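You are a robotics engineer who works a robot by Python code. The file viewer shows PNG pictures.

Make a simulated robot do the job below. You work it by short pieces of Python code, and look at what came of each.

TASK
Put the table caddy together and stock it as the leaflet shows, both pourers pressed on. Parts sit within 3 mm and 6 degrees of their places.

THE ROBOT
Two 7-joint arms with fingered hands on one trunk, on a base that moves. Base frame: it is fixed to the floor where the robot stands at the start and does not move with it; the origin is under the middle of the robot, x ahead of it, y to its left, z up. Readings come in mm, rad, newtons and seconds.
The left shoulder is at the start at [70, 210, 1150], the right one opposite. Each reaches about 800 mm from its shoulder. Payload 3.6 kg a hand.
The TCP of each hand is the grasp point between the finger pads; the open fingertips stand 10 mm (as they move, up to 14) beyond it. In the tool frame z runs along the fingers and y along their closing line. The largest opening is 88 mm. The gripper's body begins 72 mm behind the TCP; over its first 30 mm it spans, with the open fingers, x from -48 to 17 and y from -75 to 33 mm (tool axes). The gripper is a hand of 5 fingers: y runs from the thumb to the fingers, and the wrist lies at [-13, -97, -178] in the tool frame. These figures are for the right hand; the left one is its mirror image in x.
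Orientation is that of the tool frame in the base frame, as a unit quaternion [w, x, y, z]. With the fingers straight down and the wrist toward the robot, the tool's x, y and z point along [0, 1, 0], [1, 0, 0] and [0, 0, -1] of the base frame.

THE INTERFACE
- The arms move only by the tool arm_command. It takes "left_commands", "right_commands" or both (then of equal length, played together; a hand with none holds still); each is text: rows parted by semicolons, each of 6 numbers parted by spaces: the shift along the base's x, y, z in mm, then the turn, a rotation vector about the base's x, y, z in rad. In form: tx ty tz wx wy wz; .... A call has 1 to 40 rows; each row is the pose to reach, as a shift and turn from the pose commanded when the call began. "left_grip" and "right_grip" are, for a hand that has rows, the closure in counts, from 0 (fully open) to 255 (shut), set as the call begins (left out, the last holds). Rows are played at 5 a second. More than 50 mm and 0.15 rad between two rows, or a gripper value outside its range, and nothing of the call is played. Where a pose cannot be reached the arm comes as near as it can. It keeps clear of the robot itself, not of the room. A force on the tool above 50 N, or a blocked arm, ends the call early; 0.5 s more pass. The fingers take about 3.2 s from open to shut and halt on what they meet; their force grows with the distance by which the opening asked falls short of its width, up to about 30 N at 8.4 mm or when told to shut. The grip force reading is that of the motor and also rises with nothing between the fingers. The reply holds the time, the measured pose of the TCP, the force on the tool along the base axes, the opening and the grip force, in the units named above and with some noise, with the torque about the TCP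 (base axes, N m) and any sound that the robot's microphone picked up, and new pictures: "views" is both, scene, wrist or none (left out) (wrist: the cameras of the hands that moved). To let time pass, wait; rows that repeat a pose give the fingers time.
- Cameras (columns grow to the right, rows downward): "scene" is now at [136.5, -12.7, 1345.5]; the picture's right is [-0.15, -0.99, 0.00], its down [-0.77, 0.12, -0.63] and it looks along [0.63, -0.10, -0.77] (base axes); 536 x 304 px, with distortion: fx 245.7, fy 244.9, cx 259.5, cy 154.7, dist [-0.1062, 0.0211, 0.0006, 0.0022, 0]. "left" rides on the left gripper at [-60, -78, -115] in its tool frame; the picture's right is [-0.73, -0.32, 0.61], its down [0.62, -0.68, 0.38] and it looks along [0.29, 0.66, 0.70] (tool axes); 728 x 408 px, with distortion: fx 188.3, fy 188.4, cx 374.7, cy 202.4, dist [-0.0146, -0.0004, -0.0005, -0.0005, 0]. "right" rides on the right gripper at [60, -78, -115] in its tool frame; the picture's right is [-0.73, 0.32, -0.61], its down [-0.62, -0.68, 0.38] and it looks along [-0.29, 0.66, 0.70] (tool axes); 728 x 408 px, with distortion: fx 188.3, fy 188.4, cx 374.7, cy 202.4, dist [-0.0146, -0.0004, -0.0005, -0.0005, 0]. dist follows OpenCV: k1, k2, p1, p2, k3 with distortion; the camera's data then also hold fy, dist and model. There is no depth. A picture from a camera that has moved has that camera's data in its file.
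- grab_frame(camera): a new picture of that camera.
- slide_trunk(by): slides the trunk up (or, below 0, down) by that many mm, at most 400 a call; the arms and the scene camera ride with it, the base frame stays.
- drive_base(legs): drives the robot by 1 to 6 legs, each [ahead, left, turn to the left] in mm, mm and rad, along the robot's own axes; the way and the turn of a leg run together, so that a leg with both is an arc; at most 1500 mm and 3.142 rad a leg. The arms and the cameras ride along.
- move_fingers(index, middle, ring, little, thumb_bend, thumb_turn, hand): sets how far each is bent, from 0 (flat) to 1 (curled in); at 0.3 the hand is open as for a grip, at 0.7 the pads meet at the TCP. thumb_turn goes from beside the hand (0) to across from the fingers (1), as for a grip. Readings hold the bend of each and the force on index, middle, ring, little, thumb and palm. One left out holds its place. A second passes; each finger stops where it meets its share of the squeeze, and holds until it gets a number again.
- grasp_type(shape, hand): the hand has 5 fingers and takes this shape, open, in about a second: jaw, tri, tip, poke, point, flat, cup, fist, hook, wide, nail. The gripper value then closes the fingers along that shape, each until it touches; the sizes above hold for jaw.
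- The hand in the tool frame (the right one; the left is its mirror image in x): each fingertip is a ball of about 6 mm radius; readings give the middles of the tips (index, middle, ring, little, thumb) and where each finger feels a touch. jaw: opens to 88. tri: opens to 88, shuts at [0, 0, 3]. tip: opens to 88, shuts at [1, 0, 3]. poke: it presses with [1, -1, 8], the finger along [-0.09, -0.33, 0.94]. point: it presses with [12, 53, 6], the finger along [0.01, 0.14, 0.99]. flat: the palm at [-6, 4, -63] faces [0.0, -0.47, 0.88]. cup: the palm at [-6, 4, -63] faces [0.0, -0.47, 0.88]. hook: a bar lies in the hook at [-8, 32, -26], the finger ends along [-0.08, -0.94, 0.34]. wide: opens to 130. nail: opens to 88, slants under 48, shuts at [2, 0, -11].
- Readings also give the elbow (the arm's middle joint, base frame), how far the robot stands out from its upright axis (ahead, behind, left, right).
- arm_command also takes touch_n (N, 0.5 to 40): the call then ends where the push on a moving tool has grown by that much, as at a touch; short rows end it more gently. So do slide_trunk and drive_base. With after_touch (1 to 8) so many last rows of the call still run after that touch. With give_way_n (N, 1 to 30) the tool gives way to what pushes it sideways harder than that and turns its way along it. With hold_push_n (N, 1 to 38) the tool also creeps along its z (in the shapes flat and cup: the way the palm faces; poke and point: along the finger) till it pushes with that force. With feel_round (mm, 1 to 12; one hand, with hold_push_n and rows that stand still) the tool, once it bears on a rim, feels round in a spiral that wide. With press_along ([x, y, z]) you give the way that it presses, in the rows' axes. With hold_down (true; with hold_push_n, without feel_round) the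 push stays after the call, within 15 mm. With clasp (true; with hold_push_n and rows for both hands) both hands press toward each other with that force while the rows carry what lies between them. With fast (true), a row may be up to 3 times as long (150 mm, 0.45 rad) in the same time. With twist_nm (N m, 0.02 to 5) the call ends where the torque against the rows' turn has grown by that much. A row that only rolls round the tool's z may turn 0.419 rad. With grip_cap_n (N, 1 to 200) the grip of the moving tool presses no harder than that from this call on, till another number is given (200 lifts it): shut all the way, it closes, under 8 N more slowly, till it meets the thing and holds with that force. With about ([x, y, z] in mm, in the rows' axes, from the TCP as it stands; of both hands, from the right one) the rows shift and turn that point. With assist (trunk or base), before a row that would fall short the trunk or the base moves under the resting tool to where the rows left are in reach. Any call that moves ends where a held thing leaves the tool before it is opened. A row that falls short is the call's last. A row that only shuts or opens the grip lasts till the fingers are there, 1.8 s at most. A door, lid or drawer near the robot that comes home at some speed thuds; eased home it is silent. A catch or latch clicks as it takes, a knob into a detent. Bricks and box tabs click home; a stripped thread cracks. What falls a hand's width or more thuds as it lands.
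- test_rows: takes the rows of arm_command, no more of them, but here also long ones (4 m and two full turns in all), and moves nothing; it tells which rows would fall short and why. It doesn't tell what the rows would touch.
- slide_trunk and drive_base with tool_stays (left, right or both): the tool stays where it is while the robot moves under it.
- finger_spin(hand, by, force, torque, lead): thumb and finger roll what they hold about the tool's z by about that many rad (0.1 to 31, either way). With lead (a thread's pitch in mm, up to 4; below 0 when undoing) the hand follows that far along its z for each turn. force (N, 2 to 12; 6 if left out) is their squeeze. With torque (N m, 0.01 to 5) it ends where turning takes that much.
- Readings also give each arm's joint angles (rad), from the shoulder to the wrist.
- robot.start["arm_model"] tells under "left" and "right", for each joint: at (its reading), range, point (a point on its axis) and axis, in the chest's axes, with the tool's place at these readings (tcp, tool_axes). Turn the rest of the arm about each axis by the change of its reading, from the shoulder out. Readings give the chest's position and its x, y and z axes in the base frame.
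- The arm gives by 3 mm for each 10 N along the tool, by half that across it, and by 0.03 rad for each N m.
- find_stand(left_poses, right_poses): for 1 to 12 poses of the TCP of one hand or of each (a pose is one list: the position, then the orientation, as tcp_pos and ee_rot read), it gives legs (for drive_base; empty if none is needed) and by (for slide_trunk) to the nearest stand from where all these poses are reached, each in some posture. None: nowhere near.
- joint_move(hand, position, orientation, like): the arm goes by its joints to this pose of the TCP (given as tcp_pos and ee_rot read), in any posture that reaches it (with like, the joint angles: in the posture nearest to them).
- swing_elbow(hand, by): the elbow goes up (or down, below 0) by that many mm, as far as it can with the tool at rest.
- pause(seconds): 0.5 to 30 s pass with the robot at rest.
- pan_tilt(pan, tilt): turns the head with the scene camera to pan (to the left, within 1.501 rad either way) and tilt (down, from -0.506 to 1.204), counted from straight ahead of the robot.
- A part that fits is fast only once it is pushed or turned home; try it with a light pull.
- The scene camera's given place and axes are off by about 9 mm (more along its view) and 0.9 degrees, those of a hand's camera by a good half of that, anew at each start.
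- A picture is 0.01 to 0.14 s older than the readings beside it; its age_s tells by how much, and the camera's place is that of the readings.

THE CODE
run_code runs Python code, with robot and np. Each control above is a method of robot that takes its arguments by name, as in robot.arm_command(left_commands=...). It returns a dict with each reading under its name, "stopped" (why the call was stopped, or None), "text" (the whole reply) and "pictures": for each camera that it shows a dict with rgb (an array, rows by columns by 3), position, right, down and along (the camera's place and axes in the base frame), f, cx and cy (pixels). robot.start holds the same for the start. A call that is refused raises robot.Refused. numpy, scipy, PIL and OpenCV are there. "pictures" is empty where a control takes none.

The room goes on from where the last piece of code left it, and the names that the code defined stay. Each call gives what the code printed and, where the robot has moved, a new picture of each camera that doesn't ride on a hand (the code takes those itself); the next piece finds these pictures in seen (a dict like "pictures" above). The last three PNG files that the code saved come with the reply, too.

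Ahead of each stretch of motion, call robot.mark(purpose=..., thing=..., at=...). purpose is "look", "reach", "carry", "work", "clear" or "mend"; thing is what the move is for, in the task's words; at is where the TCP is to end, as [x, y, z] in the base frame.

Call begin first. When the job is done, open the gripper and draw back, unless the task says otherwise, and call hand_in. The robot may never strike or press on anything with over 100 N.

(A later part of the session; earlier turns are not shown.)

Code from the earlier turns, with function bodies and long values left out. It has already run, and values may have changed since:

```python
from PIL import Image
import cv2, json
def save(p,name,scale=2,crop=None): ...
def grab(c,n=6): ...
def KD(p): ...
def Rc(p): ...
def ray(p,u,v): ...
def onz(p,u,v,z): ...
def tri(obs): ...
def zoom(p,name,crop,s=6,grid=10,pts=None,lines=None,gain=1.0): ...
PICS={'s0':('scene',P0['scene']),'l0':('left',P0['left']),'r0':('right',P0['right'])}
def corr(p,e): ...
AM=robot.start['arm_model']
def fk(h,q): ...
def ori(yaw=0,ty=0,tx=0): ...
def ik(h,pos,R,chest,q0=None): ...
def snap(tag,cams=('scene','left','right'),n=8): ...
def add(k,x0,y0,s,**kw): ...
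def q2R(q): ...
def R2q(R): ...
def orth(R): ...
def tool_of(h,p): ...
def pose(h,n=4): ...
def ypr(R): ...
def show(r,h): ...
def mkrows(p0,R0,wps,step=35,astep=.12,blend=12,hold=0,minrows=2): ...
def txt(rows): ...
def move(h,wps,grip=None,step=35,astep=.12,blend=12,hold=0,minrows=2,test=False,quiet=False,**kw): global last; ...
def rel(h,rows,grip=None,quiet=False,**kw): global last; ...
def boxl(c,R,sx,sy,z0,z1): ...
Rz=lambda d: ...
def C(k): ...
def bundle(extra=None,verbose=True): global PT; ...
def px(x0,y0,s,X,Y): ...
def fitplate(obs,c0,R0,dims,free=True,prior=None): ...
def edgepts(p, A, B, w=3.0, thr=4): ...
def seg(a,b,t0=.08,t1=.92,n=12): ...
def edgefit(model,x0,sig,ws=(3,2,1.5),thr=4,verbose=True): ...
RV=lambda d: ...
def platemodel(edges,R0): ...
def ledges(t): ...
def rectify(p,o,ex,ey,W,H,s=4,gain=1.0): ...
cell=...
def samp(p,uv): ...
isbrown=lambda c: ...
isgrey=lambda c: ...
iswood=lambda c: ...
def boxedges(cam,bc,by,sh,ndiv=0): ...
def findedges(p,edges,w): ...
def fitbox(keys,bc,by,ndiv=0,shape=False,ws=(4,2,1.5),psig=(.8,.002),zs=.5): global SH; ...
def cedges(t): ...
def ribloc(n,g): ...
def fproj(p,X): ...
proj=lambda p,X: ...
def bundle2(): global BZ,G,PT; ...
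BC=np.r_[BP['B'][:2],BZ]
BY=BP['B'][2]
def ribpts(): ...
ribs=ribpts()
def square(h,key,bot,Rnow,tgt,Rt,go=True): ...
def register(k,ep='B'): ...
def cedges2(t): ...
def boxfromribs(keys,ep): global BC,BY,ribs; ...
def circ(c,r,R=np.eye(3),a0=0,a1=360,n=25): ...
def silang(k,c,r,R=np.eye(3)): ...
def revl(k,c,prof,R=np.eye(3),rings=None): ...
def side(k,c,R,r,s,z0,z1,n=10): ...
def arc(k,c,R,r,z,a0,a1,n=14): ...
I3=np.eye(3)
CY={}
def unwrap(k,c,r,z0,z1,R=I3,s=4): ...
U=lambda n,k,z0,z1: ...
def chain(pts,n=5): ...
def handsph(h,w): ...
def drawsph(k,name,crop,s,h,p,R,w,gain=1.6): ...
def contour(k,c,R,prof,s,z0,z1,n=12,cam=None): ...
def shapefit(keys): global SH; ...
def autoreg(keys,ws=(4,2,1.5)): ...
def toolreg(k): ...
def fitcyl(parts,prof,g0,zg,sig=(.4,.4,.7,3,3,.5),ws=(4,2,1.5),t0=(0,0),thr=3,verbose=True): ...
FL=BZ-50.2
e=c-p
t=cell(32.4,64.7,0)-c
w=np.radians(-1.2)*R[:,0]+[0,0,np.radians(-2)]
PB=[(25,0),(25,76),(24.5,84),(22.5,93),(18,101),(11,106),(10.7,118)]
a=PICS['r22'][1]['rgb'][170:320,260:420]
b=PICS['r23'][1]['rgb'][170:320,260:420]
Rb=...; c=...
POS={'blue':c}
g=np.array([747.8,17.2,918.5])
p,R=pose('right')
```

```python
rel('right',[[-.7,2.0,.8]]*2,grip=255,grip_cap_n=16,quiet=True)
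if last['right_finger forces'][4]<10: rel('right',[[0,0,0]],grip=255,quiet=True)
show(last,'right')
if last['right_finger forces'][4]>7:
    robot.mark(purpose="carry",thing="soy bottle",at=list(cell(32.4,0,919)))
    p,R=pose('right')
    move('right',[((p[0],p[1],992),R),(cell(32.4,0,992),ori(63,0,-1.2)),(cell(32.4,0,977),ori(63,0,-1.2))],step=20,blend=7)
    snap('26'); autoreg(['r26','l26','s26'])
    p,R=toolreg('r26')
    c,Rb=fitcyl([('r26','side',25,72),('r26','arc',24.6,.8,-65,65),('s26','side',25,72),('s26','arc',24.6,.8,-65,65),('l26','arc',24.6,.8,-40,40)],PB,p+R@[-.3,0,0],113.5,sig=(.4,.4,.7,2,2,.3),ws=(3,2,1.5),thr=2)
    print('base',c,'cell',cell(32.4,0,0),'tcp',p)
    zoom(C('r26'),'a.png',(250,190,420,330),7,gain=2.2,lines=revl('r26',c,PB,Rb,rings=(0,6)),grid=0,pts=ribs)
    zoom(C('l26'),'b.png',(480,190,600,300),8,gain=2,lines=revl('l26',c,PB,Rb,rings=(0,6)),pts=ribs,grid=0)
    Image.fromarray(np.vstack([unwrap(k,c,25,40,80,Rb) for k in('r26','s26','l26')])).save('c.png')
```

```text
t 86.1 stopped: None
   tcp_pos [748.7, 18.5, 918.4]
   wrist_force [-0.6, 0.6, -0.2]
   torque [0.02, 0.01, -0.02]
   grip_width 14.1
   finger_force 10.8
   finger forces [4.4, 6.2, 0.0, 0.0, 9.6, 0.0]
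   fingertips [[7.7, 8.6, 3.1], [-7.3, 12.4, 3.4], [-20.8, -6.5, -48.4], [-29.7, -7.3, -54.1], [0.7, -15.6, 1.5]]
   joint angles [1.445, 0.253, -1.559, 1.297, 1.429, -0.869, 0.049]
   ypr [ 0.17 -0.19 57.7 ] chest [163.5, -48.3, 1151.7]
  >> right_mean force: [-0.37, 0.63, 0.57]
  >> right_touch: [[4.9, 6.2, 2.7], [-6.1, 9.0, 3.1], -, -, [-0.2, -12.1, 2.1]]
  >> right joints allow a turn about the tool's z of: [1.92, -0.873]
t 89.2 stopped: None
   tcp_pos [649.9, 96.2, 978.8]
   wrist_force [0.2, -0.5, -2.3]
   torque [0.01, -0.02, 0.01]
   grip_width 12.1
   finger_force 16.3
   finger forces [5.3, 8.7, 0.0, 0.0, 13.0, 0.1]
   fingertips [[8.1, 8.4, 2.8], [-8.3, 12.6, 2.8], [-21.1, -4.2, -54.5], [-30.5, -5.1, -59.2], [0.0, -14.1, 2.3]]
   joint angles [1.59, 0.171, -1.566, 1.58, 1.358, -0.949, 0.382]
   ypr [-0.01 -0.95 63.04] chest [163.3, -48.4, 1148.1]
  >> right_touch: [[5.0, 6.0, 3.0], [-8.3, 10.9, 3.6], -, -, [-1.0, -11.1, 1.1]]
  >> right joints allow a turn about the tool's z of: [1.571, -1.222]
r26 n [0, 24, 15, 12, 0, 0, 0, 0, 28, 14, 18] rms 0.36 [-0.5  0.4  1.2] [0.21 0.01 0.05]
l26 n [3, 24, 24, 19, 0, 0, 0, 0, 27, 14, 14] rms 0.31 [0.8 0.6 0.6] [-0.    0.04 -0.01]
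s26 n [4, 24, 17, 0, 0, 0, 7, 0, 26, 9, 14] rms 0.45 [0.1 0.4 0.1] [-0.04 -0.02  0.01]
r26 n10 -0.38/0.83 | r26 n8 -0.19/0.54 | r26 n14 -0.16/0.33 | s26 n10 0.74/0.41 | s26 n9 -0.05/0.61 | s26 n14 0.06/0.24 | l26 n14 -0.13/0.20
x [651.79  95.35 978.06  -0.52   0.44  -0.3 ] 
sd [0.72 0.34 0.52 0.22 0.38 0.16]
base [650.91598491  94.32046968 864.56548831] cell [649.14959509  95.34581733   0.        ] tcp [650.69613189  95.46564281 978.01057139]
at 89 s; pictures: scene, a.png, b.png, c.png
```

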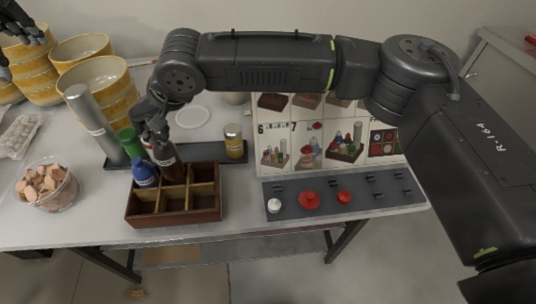

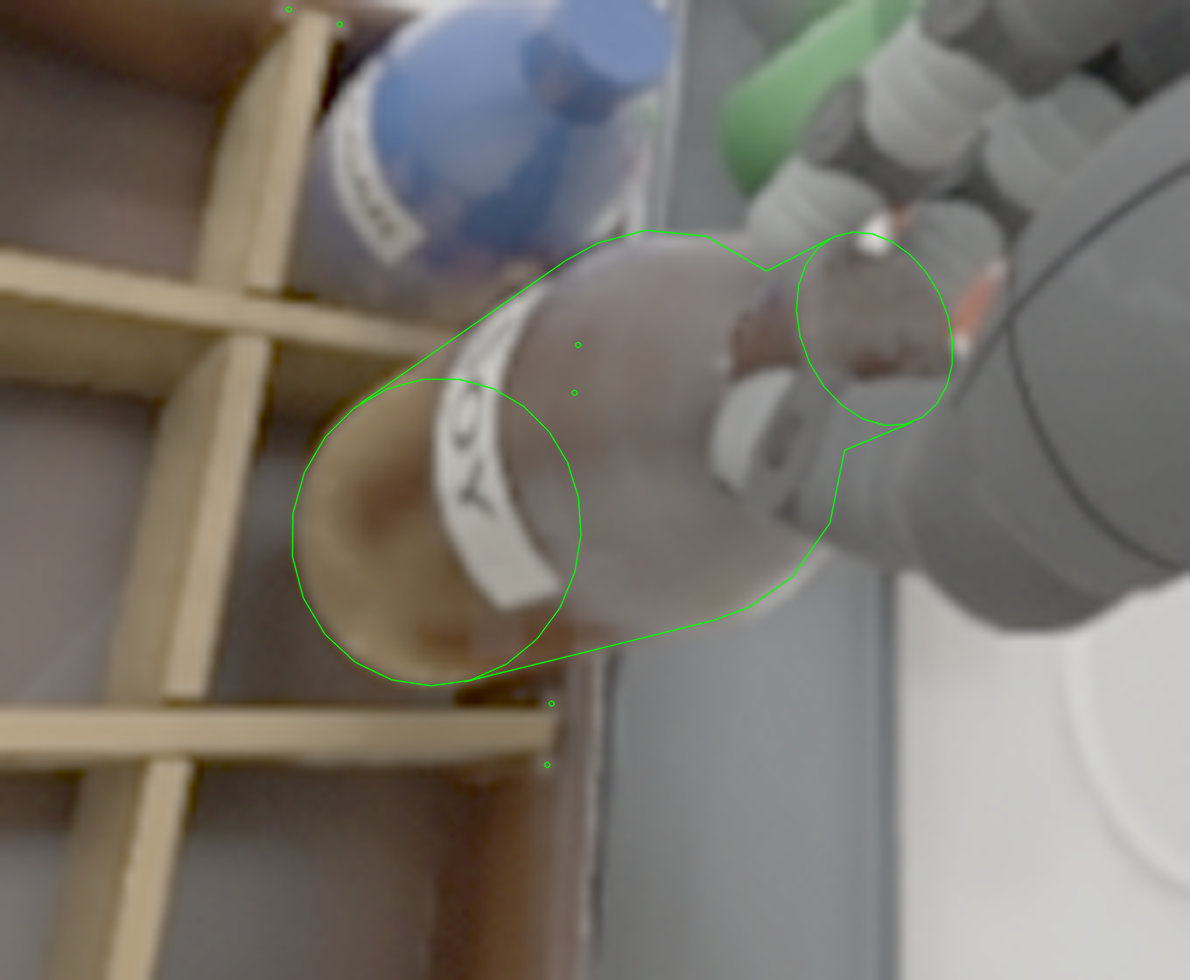

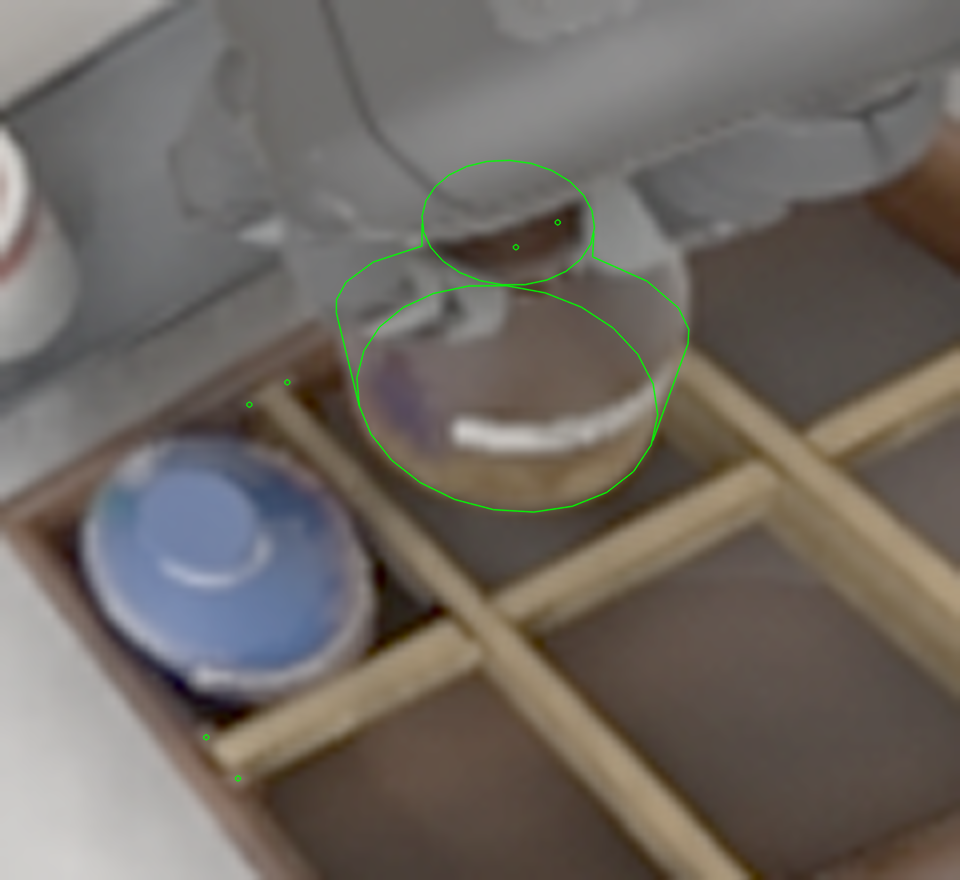

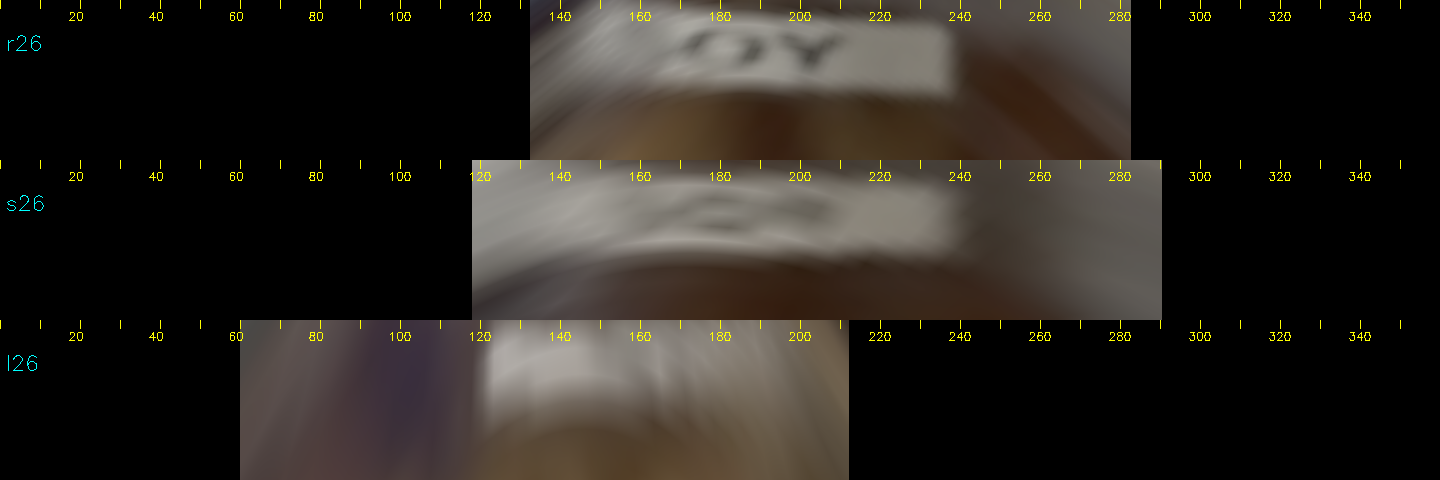

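```python
def lower(h,sh,w,d,press=1.5):
    zs=[(.6,2),(1,8),(1,.34*d),(1,.56*d),(1,.76*d),(1,d-7),(1,d-3),(1,d-.5),(1,d+press)]
    rel(h,[[sh[0]*t,sh[1]*t,-z,*(np.array(w)*t)] for t,z in zs],quiet=True); print(last['stopped'],last[h+'_wrist_force'],last[h+'_tcp_pos'],last[h+'_finger forces'])
lower('right',[-1.3,.9],[0,0,0],c[2]-FL)
if last['right_wrist_force'][2]<.5: rel('right',[[0,0,-1.2]],quiet=True); print(last['right_wrist_force'])
if last['right_wrist_force'][2]>0:
    robot.mark(purpose="clear",thing="soy bottle",at=list(cell(32.4,0,960)))
    rel('right',[[0,0,0]],grip=135,quiet=True); print(last['right_grip_width'])
snap('27'); autoreg(['r27','l27','s27'])
c,Rb=fitcyl([('r27','side',45,75),('l27','arc',25,55,-60,0),('r27','arc',10.5,118,100,230)],PB,cell(32.4,0,FL+112),112,sig=(3,3,.5,.01,.01,.5),ws=(3,2,1.5))
print('base',c,'cell',cell(32.4,0,FL),'tcp',toolreg('r27')[0]); POS['soy']=c
zoom(C('r27'),'a.png',(260,170,420,320),6,gain=2,lines=revl('r27',cell(32.4,0,FL),PB,rings=(6,)),grid=0,pts=ribs)
zoom(C('l27'),'b.png',(480,190,600,300),8,gain=2,lines=revl('l27',cell(32.4,0,FL),PB,rings=(0,6)),pts=ribs,grid=0)
```

```text
None [-1.8, -1.4, 7.1] [648.6, 96.3, 921.2] [7.4, 11.0, 0.0, 0.0, 15.9, 0.1]
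40.9
r27 n [0, 23, 15, 4, 0, 0, 0, 0, 28, 12, 15] rms 0.45 [-1.3  2.1  1.2] [0.18 0.02 0.13]
l27 n [3, 24, 24, 5, 0, 0, 0, 0, 27, 13, 13] rms 0.28 [1.4 0.7 1. ] [-0.03  0.02  0.  ]
s27 n [0, 24, 17, 0, 0, 0, 7, 0, 27, 8, 14] rms 0.42 [0.1 0.5 0.2] [-0.05 -0.01  0.01]
r27 n10 -0.06/0.30 | r27 n9 0.03/0.37 | l27 n14 0.02/0.46 | r27 n14 0.01/0.52
x [647.56  95.11 921.24  -0.    -0.    -0.22] 
sd [0.36 0.17 0.49 0.01 0.01 0.11]
base [647.56187629  95.10655115 809.2392772 ] cell [649.14959509  95.34581733 805.45545273] tcp [649.78424667  96.51609534 921.54005039]
at 94 s; pictures: scene, a.png, b.png
```

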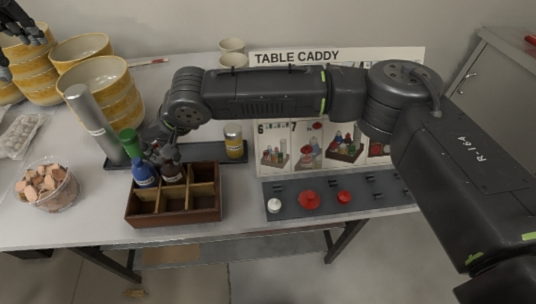

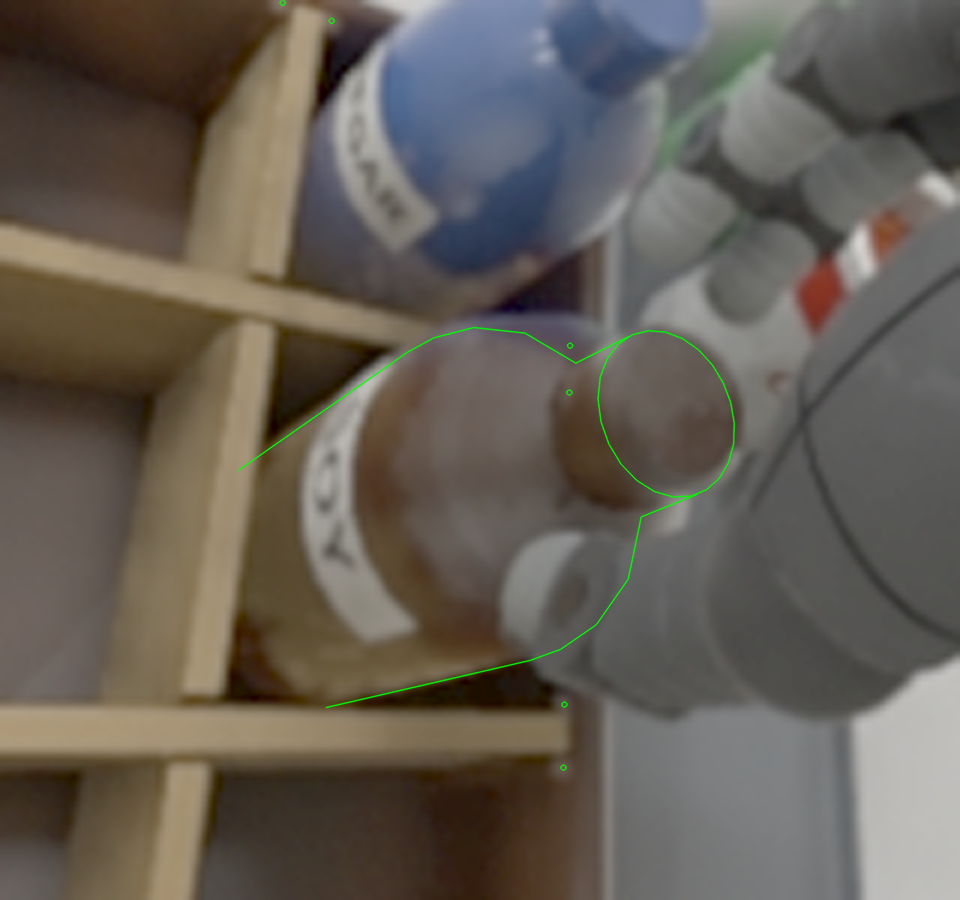

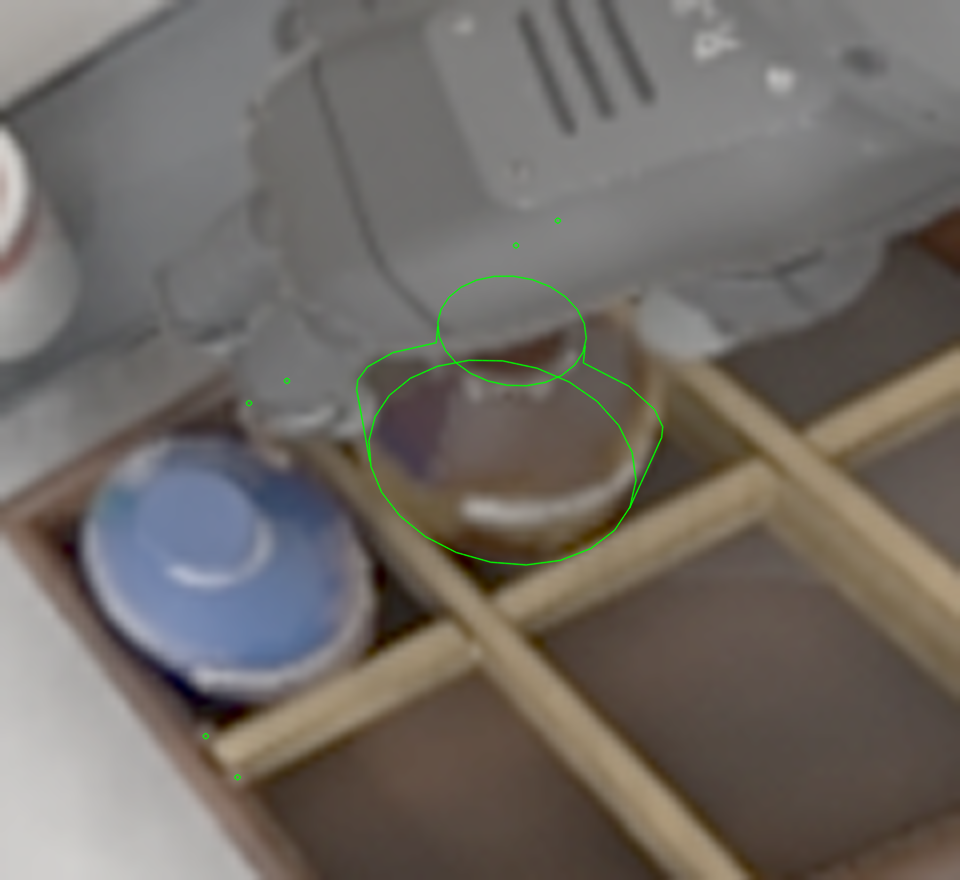

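```python
print(tri([(C('s1'),*px(50,50,7,298,178)),(C('l0'),366,148)]))
bw=tri([(C('s1'),*px(50,50,7,298,178)),(C('l0'),366,148)])[0]
xb=edgefit(lambda x:[arc(k,x[:3],I3,x[3],0,110,250,20) for k in('s0','s1','l0','l1')],[*bw,85],[10,10,10,5],ws=(6,4,2))
zoom(C('s1'),'a.png',(0,20,255,230),5,lines=[circ(xb[:3],xb[3])]); zoom(C('l0'),'b.png',(280,80,520,290),5,lines=[circ(xb[:3],xb[3])])
print('tub',tri([(C('s1'),41,180),(C('l0'),390,243)]))
def revd(X,c,prof):
    pr=np.array([(0,prof[0][1])]+list(prof)+[(0,prof[-1][1])],float); q=np.stack([np.hypot(X[:,0]-c[0],X[:,1]-c[1]),X[:,2]-c[2]],1); d=np.full(len(X),1e9)
    for a,b in zip(pr,pr[1:]):
        t=np.clip((q-a)@(b-a)/max((b-a)@(b-a),1e-9),0,1); d=np.minimum(d,np.linalg.norm(q-a-t[:,None]*(b-a),axis=1))
    ins=(q[:,1]>pr[0,1])&(q[:,1]<pr[-1,1])&(q[:,0]<np.interp(q[:,1],pr[1:-1,1],pr[1:-1,0])); return np.where(ins,-d,d)
def boxd(X,c,R,h):
    q=np.abs((X-c)@R)-h; return np.linalg.norm(np.maximum(q,0),axis=1)+np.minimum(q.max(1),0)
PBP=PB[:5]+[(17,104),(17,126),(6,130),(5,143)]
cylp=lambda r,h:[(r,0),(r,h)]
lu=PT['lfTL']-PT['lfBL'];lu/=np.linalg.norm(lu); lv=np.array([0,1.,0]);lv-=lu*(lv@lu); LR=np.array([np.cross(lv,lu),lv,lu]).T; LC=(PT['lfTL']+PT['lfBL'])/2-lv*215
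W={'blue':(cell(32.4,64.7,FL),PB),'soy':(cell(32.4,0,FL),PB),'steel':(np.r_[CY['steel'][:2],804],cylp(25.2,232)),'green':(np.r_[CY['green'][:2],804],cylp(23.3,92)),'chili':(np.r_[CY['chili'][:2],804],cylp(24.5,82)),'ses':(np.r_[CY['ses'][:2],804],cylp(23.3,93)),'bowl':(np.r_[xb[:2],801],cylp(xb[3],xb[2]-801)),'tub':(np.array([680,430,801.]),cylp(65,85))}
def dists(X,r,W,skip=()):
    D={n:(revd(X,*W[n])-r).min() for n in W if n not in skip}
    D['leaf']=(boxd(X,LC,LR,np.array([2,215,151]))-r).min()
    if 'box' not in skip: D['box']=(boxd(X,BC-[0,0,27],Rz(BY),np.array([69,101,27]))-r).min()
    return D
def clear(h,p,R,w,W,skip=(),q=None,ch=None):
    S=handsph(h,w); X=p+S[:,:3]@R.T; r=S[:,3]
    if q is not None:
        J=fk(h,q)[2]+ch; A=chain([[*J[3],52],[*J[5],48]],12); X=np.vstack([X,A[:,:3]]); r=np.r_[r,A[:,3]]
    D=dists(X,r,W,skip); n=min(D,key=D.get); return round(D[n],1),n
CH=np.array([163,-48.5,1150]); Q0={'right':[1.5,.3,-1.7,1.5,1.3,-.9,.5]}
best=[]
for s in range(30):
    q,e,m=ik('left',np.array([650,100,920.]),ori(-45),CH,np.random.uniform(*np.array(AM['left']['range']).T))
    if e<.5: best.append((round(m,2),q.round(2).tolist(),(fk('left',q)[2][3]+CH).round().tolist()))
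for b in sorted(set(map(str,best)))[::-1][:14]: print(b)
print(last['left_joint angles'])
```

```text
(array([889.9, 298.1, 993.9]), [[0.1, 2.3], [-1.1, -1.7]])
s0 n20 0.09/0.84 | s1 n19 0.08/0.74 | l0 n19 0.03/0.60 | l1 n14 -0.18/0.68
x [925.71 310.57 988.11  89.44] 
sd [1.85 0.93 1.08 1.08]
tub (array([645.7, 395.9, 898.2]), [[0.1, -0.2], [0.1, 0.2]])
(np.float64(0.48), [1.39, 1.02, -1.52, 2.03, 1.26, -0.89, 0.29], [412.0, 409.0, 1118.0])
(np.float64(0.48), [1.3, 1.02, -1.42, 2.03, 1.25, -0.93, 0.28], [410.0, 408.0, 1105.0])
(np.float64(0.47), [1.28, 1.02, -1.39, 2.03, 1.24, -0.95, 0.27], [410.0, 408.0, 1102.0])
(np.float64(0.39), [1.14, 1.0, -1.22, 2.03, 1.21, -1.02, 0.24], [407.0, 404.0, 1080.0])
(np.float64(0.34), [1.06, 0.98, -1.12, 2.03, 1.2, -1.07, 0.22], [405.0, 402.0, 1067.0])
(np.float64(0.2), [1.6, 1.01, -1.78, 2.03, -1.84, 0.78, -2.8], [417.0, 407.0, 1149.0])
(np.float64(0.17), [-0.98, 2.36, 0.63, 2.03, 1.39, -0.35, 0.52], [435.0, 365.0, 1259.0])
(np.float64(0.17), [-0.95, 2.4, 0.58, 2.03, -1.75, 0.31, -2.59], [436.0, 357.0, 1270.0])
[-0.257, 2.234, 0.583, 1.908, 1.84, -1.058, 0.73]
at 94 s; pictures: a.png, b.png
```

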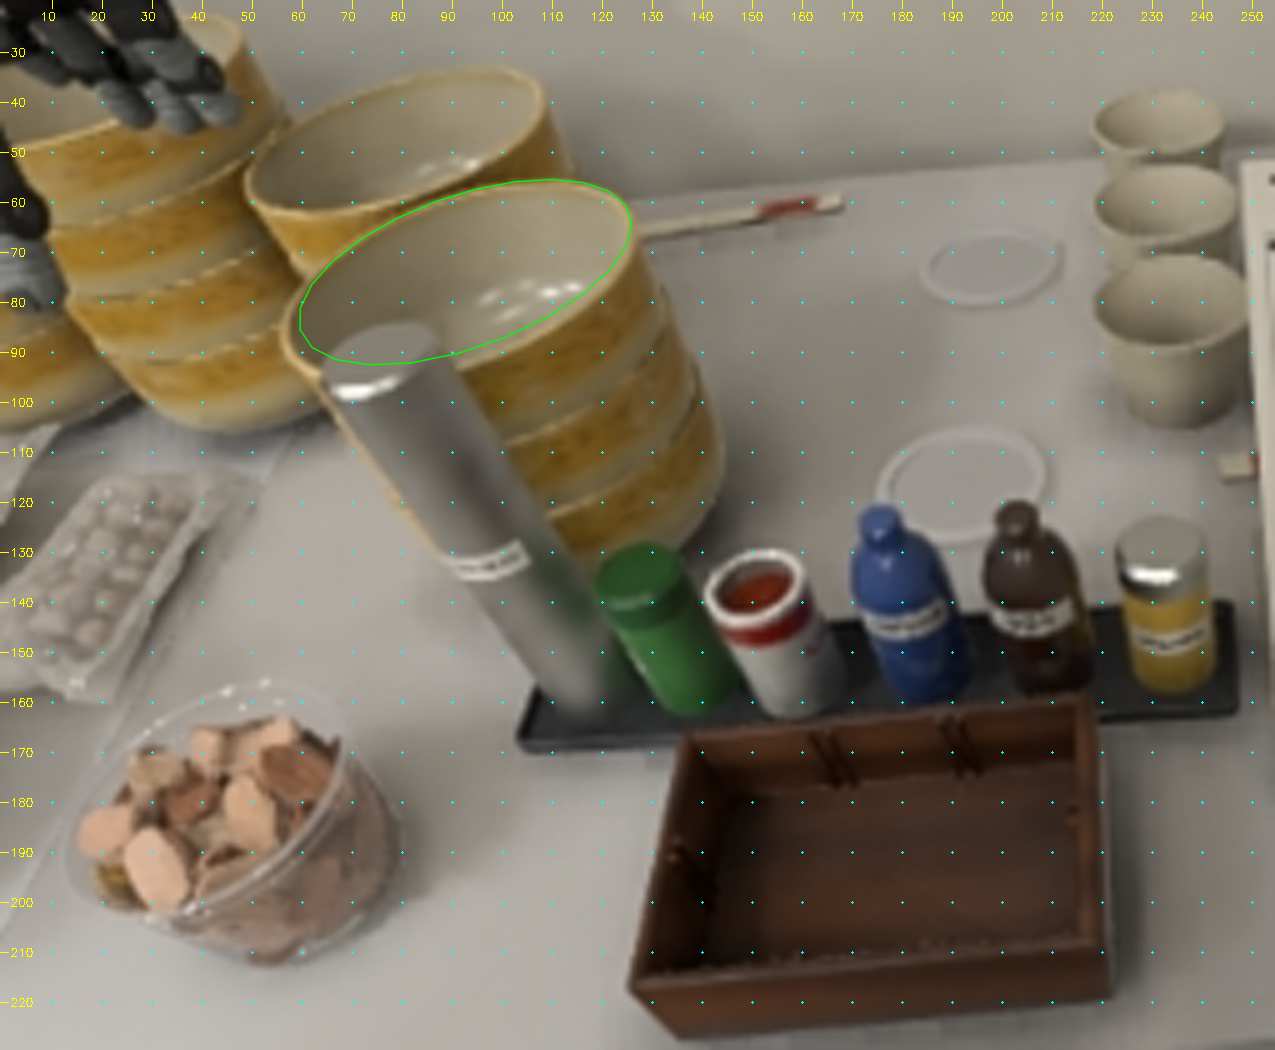

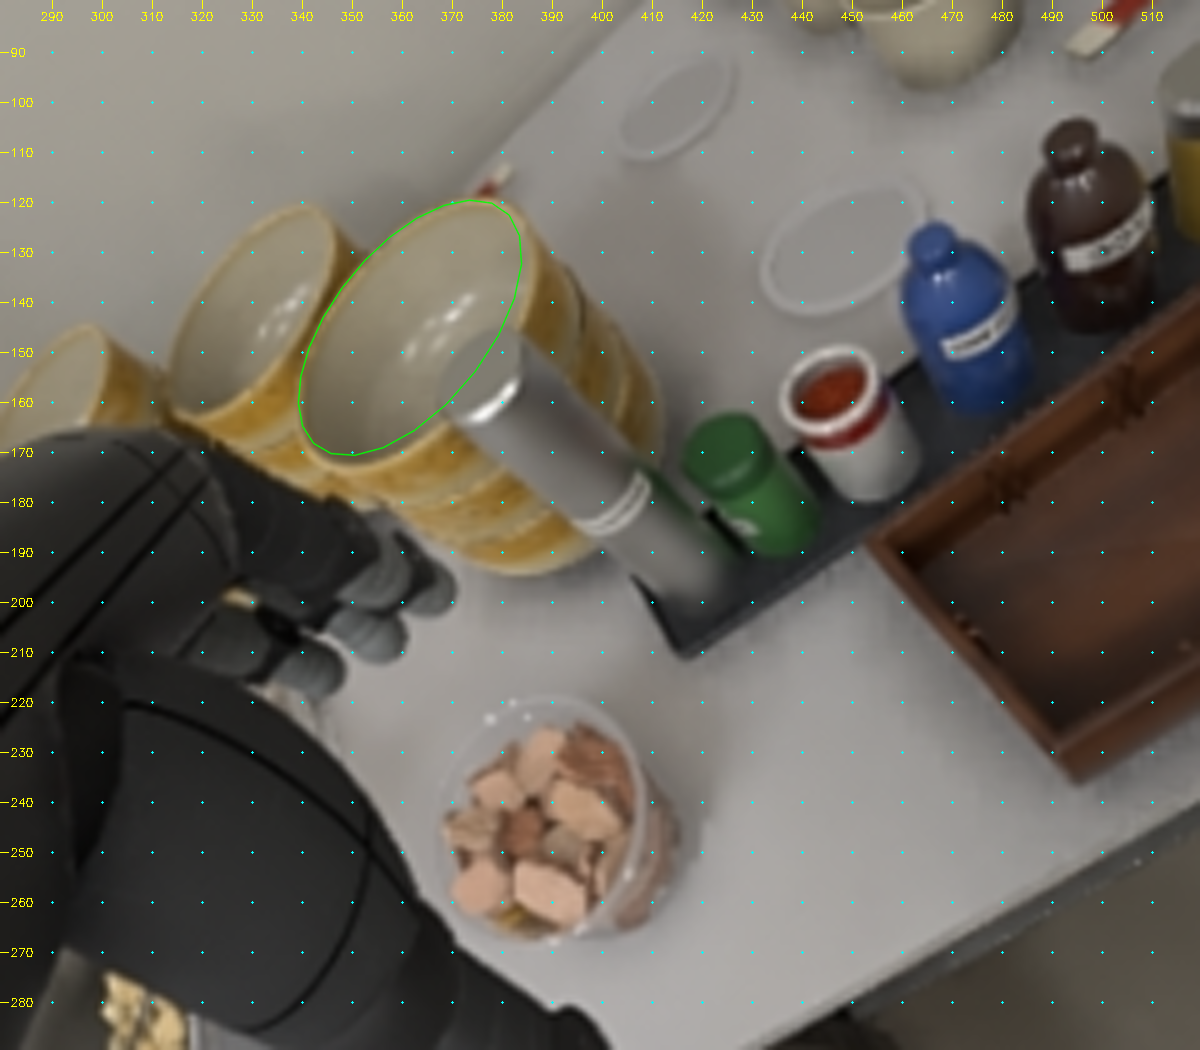

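```python
W['bowl']=(np.array([910,305,801.]),cylp(93,195)); W['tub']=(np.array([646,396,801.]),cylp(65,105))
Q0['left']=[1.39,1.02,-1.52,2.03,1.26,-.89,.29]
W1=dict(W); W1['steel']=(cell(32.4,-64.7,FL),cylp(25.2,232))
W2=dict(W1); W2['blue']=(W['blue'][0],PBP); W2['soy']=(W['soy'][0],PBP)
FR={'chili':(cell(-32.4,64.7,FL),cylp(24.5,82)),'ses':(cell(-32.4,0,FL),cylp(23.3,93)),'green':(cell(-32.4,-64.7,FL),cylp(23.3,92))}
def ev(h,p,R,w,Wd,skip,up=65):
    c0=min(clear(h,p+[0,0,z],R,w,Wd,skip) for z in np.linspace(0,up,5))
    if c0[0]<3: return c0,None
    o=[];ms=[]
    for z in(0,up):
        q,e,m=ik(h,p+[0,0,z],R,CH,Q0[h]); ms.append(round(m if e<1 else -e,2)); o.append(clear(h,p+[0,0,z],R,w,Wd,skip,q,CH))
    return min(o+[c0]),min(ms)
def search(name,pk,pl,dy,w,Wd,skip,hands=('left','right'),top=6):
    res=[]
    for h in hands:
        sg=1 if h=='right' else -1
        for yaw in range(-60,121,15):
            for ty in(0,-15,-25):
                y=sg*yaw;t=sg*ty
                b,mb=ev(h,np.array(pl),ori(y,t),w,Wd,skip)
                if mb is None or mb<.03: continue
                a,ma=ev(h,np.array(pk),ori(y-dy,t),w+6,Wd,skip)
                if ma is None or ma<.03: continue
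                res.append((min(a[0],b[0],18)+30*min(ma,mb,.3)-abs(t)*.15,h,y,t,a,b,ma,mb))
    print(name)
    for r_ in sorted(res,reverse=True)[:top]: print('   ',r_[1],'yaw',r_[2],'tilt',r_[3],'pick',float(r_[4][0]),r_[4][1],'place',float(r_[5][0]),r_[5][1],float(r_[6]),float(r_[7]))
print(ori(90,-20)[:,2],ori(-90,20)[:,2])
search('tube',(768,275,1015),cell(32.4,-64.7,1017),5,66,W,('steel',),('left',))
search('white',(563,-129,820),cell(32.4,64.7,925),0,46,W1,('blue',))
search('red',(560,-295,820),cell(32.4,0,925),0,44,W1,('soy',))
search('red-45',(560,-295,820),cell(32.4,0,925),40,44,W1,('soy',),('left',))
search('green first',(765,217,886),cell(-32.4,-64.7,888),92,58,W2,('green',),('left',))
search('green noturn',(765,217,886),cell(-32.4,-64.7,888),0,58,W2,('green',),('left',))
search('ses after green',(744,-50,887),cell(-32.4,0,889),2,58,{**W2,'green':FR['green']},('ses',))
search('ses first',(744,-50,887),cell(-32.4,0,889),2,58,W2,('ses',))
search('ses last',(744,-50,887),cell(-32.4,0,889),2,58,{**W2,**FR},('ses',))
search('chili last',(755,157,877),cell(-32.4,64.7,879),-96,60,{**W2,**FR},('chili',))
search('chili before ses',(755,157,877),cell(-32.4,64.7,879),-96,60,{**W2,'green':FR['green']},('chili',))
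```

```text
[ 0.34202014 -0.         -0.93969262] [ 0.34202014  0.         -0.93969262]
tube
    left yaw -30 tilt 0 pick 19.6 bowl place 94.8 soy 0.29 0.37
    left yaw -30 tilt 15 pick 20.6 bowl place 94.6 soy 0.35 0.31
    left yaw -45 tilt 15 pick 28.3 bowl place 90.4 soy 0.34 0.37
    left yaw -45 tilt 0 pick 27.8 bowl place 90.6 soy 0.19 0.41
    left yaw -60 tilt 15 pick 38.0 bowl place 87.2 soy 0.26 0.41
    left yaw -15 tilt 0 pick 14.3 bowl place 99.8 soy 0.33 0.32
white
    left yaw -45 tilt 0 pick 53.7 leaf place 22.2 soy 0.39 0.45
    left yaw -30 tilt 0 pick 49.4 leaf place 28.3 soy 0.28 0.41
    left yaw -60 tilt 0 pick 53.0 steel place 17.0 soy 0.47 0.42
    left yaw -15 tilt 0 pick 47.5 leaf place 35.2 soy 0.2 0.33
    right yaw 45 tilt 0 pick 53.7 leaf place 26.7 soy 0.19 0.31
    right yaw 60 tilt 0 pick 59.5 leaf place 15.6 steel 0.26 0.34
red
    left yaw -30 tilt 0 pick 52.6 leaf place 12.2 steel 0.1 0.39
    left yaw -45 tilt 0 pick 56.7 leaf place 5.9 steel 0.19 0.46
    right yaw 60 tilt -25 pick 63.6 leaf place 8.9 steel 0.08 0.38
    right yaw 30 tilt -15 pick 54.4 leaf place 8.4 steel 0.04 0.27
red-45
    left yaw -15 tilt 0 pick 60.6 leaf place 18.2 steel 0.23 0.33
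    left yaw 0 tilt 0 pick 55.2 leaf place 19.0 steel 0.16 0.25
    left yaw -30 tilt 0 pick 55.3 steel place 12.2 steel 0.26 0.39
    left yaw 15 tilt 0 pick 51.7 leaf place 16.0 steel 0.06 0.21
    left yaw -45 tilt 0 pick 47.8 steel place 5.9 steel 0.25 0.46
green first
    left yaw 60 tilt 0 pick 20.0 chili place 12.3 steel 0.48 0.14
    left yaw 45 tilt 0 pick 9.6 chili place 5.2 steel 0.44 0.16
green noturn
    left yaw 45 tilt 0 pick 5.4 chili place 5.2 steel 0.18 0.16
    left yaw -45 tilt 25 pick 8.6 chili place 6.8 steel 0.51 0.08
ses after green
    right yaw 45 tilt -15 pick 15.5 leaf place 8.7 soy 0.4 0.3
    right yaw 60 tilt -15 pick 7.4 leaf place 6.8 green 0.5 0.39
    right yaw 60 tilt -25 pick 9.0 leaf place 6.3 green 0.45 0.3
    left yaw 45 tilt 0 pick 11.6 leaf place 8.8 soy 0.13 0.08
    right yaw 45 tilt -25 pick 16.4 leaf place 8.8 soy 0.38 0.2
ses first
    right yaw 45 tilt -15 pick 15.5 leaf place 8.7 soy 0.4 0.3
    right yaw 60 tilt -25 pick 9.0 leaf place 16.7 soy 0.45 0.3
    right yaw 60 tilt -15 pick 7.4 leaf place 10.8 soy 0.5 0.39
    left yaw 45 tilt 0 pick 11.6 leaf place 8.8 soy 0.13 0.08
    right yaw 45 tilt -25 pick 16.4 leaf place 8.8 soy 0.38 0.2
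    left yaw -120 tilt 25 pick 4.1 leaf place 21.0 box 0.34 0.42
ses last
    right yaw 45 tilt -15 pick 15.5 leaf place 6.3 chili 0.4 0.3
    left yaw 45 tilt 0 pick 11.6 leaf place 7.4 chili 0.13 0.08
    right yaw 45 tilt -25 pick 16.4 leaf place 4.8 chili 0.38 0.2
chili last
    left yaw -45 tilt 0 pick -0.5 steel place 3.6 blue 0.17 0.25
chili before ses
    left yaw -120 tilt 15 pick 16.8 soy place 12.0 box 0.4 0.25
    left yaw -105 tilt 0 pick 27.1 box place 5.9 blue 0.43 0.22
    left yaw -120 tilt 0 pick 29.5 box place 8.5 blue 0.46 0.12
    left yaw -105 tilt 15 pick 4.2 steel place 12.0 box 0.31 0.37
    left yaw -45 tilt 15 pick 5.3 steel place 6.7 blue 0.08 0.1
    left yaw -45 tilt 0 pick -0.5 steel place 3.6 blue 0.17 0.25
at 94 s; pictures: none, as the robot has not moved
```

```python
robot.mark(purpose="clear",thing="soy bottle",at=[562,-135,930])
p,R=pose('right')
move('right',[((p[0],p[1],960),R),((600,-20,960),ori(35)),((562,-135,930),ori(12))],grip=115,step=28,blend=10)
snap('28'); autoreg(['r28','l28','s28'])
zoom(C('l28'),'a.png',(480,190,600,300),8,gain=2,lines=revl('l28',cell(32.4,0,FL),PB,rings=(1,6))+revl('l28',cell(32.4,64.7,FL),PB,rings=(1,6)),pts=ribs,grid=0)
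save(PICS['r28'][1],'b.png',2)
qa=np.array(last['left_joint angles']); qb,e,m=ik('left',np.array([760,272,1120.]),ori(-35),CH,Q0['left']); print(qb.round(2),e,m)
for t in np.linspace(0,1,9):
    p,R,J=fk('left',qa+(qb-qa)*t); print((p+CH).round(),ypr(R).round(),(J[3]+CH).round(),(J[5]+CH).round(),clear('left',p+CH,R,88,W))
```

```text
t 97.6 stopped: None
   tcp_pos [564.2, -136.4, 924.7]
   wrist_force [0.2, 0.0, 0.5]
   torque [0.04, 0.02, 0.01]
   grip_width 46.6
   finger_force 0.1
   finger forces [0.1, 0.0, 0.0, 0.0, 0.0, 0.1]
   fingertips [[8.0, 30.8, 2.9], [-6.6, 30.5, 3.5], [-21.4, -5.0, -47.2], [-29.7, -6.8, -52.5], [1.1, -30.7, 2.3]]
   joint angles [1.798, 0.737, -2.005, 2.443, 0.784, -1.272, 1.684]
   ypr [-0.16  0.02 12.09] chest [163.4, -49.0, 1150.6]
  >> right joints allow a turn about the tool's z of: [2.094, -0.873]
r28 n [0, 1, 0, 0, 0, 0, 1, 0, 25, 10, 19] rms 0.28 [0.1 1.9 0.6] [-0.13 -0.    0.02]
l28 n [3, 24, 24, 24, 0, 0, 0, 0, 27, 14, 19] rms 0.29 [1.  0.9 0.6] [0.02 0.06 0.03]
s28 n [1, 24, 17, 1, 0, 2, 7, 0, 26, 10, 19] rms 0.43 [ 0.2  0.4 -0. ] [-0.06  0.    0.03]
[ 2.    0.98 -1.76  1.3   1.94 -1.18 -0.31] 0.005642112509677815 0.2349923018539679
[ 653.  231. 1179.] [-0. -0.  0.] [ 305.  394. 1339.] [ 555.  244. 1356.] (np.float64(141.5), 'steel')
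[ 638.  333. 1191.] [-5. -3.  8.] [ 254.  426. 1306.] [ 530.  346. 1362.] (np.float64(165.1), 'steel')
[ 622.  401. 1172.] [-12.  -3.  12.] [ 226.  450. 1258.] [ 507.  427. 1337.] (np.float64(186.4), 'steel')
[ 621.  430. 1132.] [-19.  -2.  11.] [ 226.  464. 1207.] [ 506.  478. 1292.] (np.float64(180.0), 'steel')
[ 641.  420. 1093.] [-24.  -2.   5.] [ 251.  469. 1165.] [ 531.  494. 1247.] (np.float64(141.8), 'steel')
[ 674.  383. 1069.] [-25.  -3.  -4.] [ 293.  463. 1143.] [ 575.  477. 1219.] (np.float64(82.3), 'steel')
[ 709.  335. 1066.] [-21.  -4. -15.] [ 342.  449. 1147.] [ 625.  437. 1219.] (np.float64(30.1), 'steel')
[ 738.  293. 1083.] [-13.  -3. -26.] [ 385.  427. 1176.] [ 666.  386. 1247.] (np.float64(38.6), 'steel')
[ 760.  272. 1120.] [  0.  -0. -35.] [ 411.  400. 1227.] [ 688.  338. 1298.] (np.float64(77.0), 'steel')
at 98 s; pictures: scene, a.png, b.png
```

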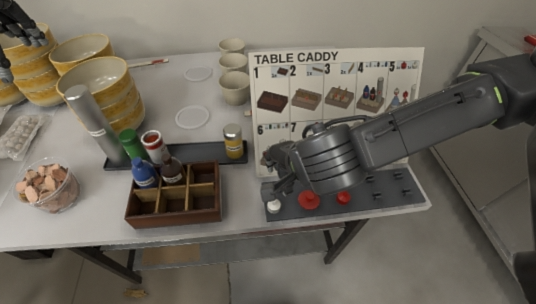

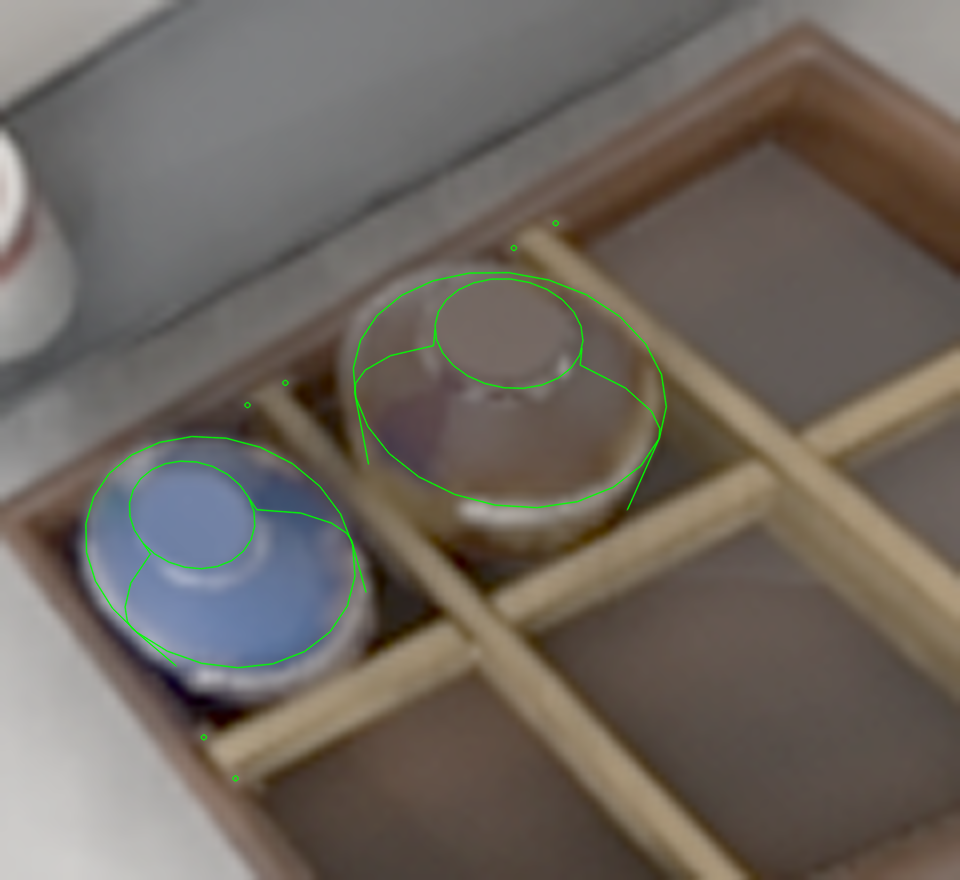

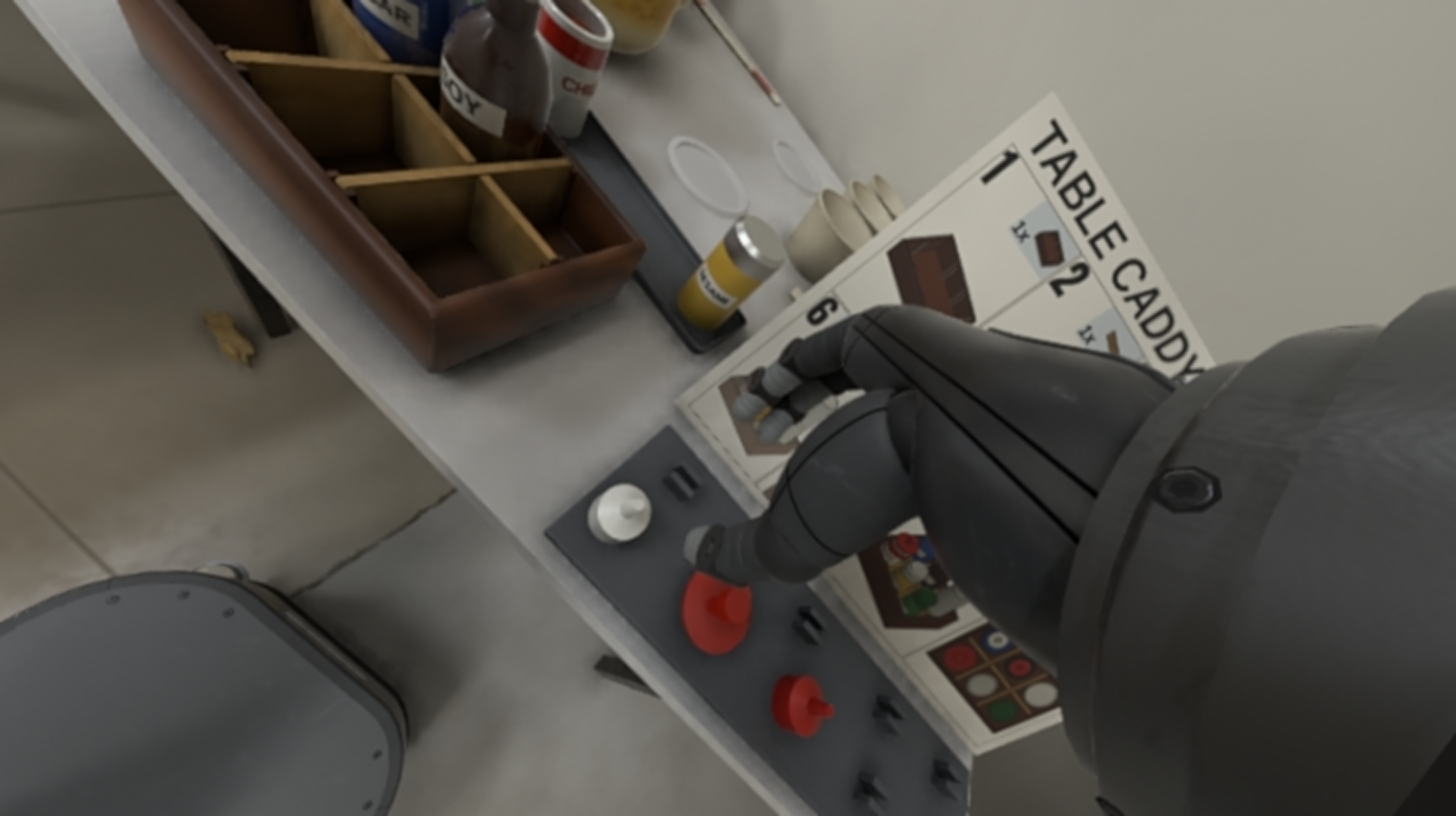

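```python
robot.mark(purpose="reach",thing="chopstick tube",at=[768,275,1025])
robot.grasp_type(shape='tri',hand='left')
pg=np.array([745,268,1130.]); qb,e,m=ik('left',pg,ori(-35),CH,Q0['left'])
try:
    last=robot.joint_move(hand='left',position=pg.tolist(),orientation=R2q(ori(-35)),like=qb.round(3).tolist()); show(last,'left')
    snap('29'); autoreg(['r29','l29','s29'])
    PT_=[(25.2,0),(25.2,229),(22.5,232)]
    zoom(C('l29'),'a.png',(300,100,728,408),3,gain=1.3,lines=revl('l29',W['steel'][0],PT_),pts=ribs,grid=0)
except robot.Refused as ex: print(ex)
```

```text
t 102.6 stopped: None
   tcp_pos [746.4, 266.9, 1130.1]
   wrist_force [0.5, 0.4, 0.3]
   torque [0.01, 0.02, 0.02]
   grip_width 86.3
   finger_force 0.0
   finger forces [0.1, 0.0, 0.0, 0.0, 0.1, 0.1]
   fingertips [[-6.8, 48.6, 2.4], [7.2, 50.1, 3.1], [19.6, -5.3, -45.6], [29.9, -7.2, -51.8], [0.1, -49.6, 0.7]]
   joint angles [1.99, 1.019, -1.676, 1.377, 1.894, -1.23, -0.246]
   ypr [ -0.2    0.11 -35.08] chest [162.9, -49.1, 1148.8]
r29 n [0, 4, 0, 0, 0, 0, 1, 0, 25, 12, 19] rms 0.38 [-0.2  1.7  1.3] [-0.08 -0.02  0.  ]
l29 n [4, 24, 24, 24, 7, 0, 7, 0, 27, 15, 14] rms 0.41 [-0.5  1.3 -0.7] [-0.03 -0.01  0.04]
s29 n [0, 24, 17, 1, 0, 3, 7, 0, 27, 10, 20] rms 0.43 [ 0.3  0.4 -0.1] [-0.05  0.01  0.02]
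at 103 s; pictures: scene, a.png
```

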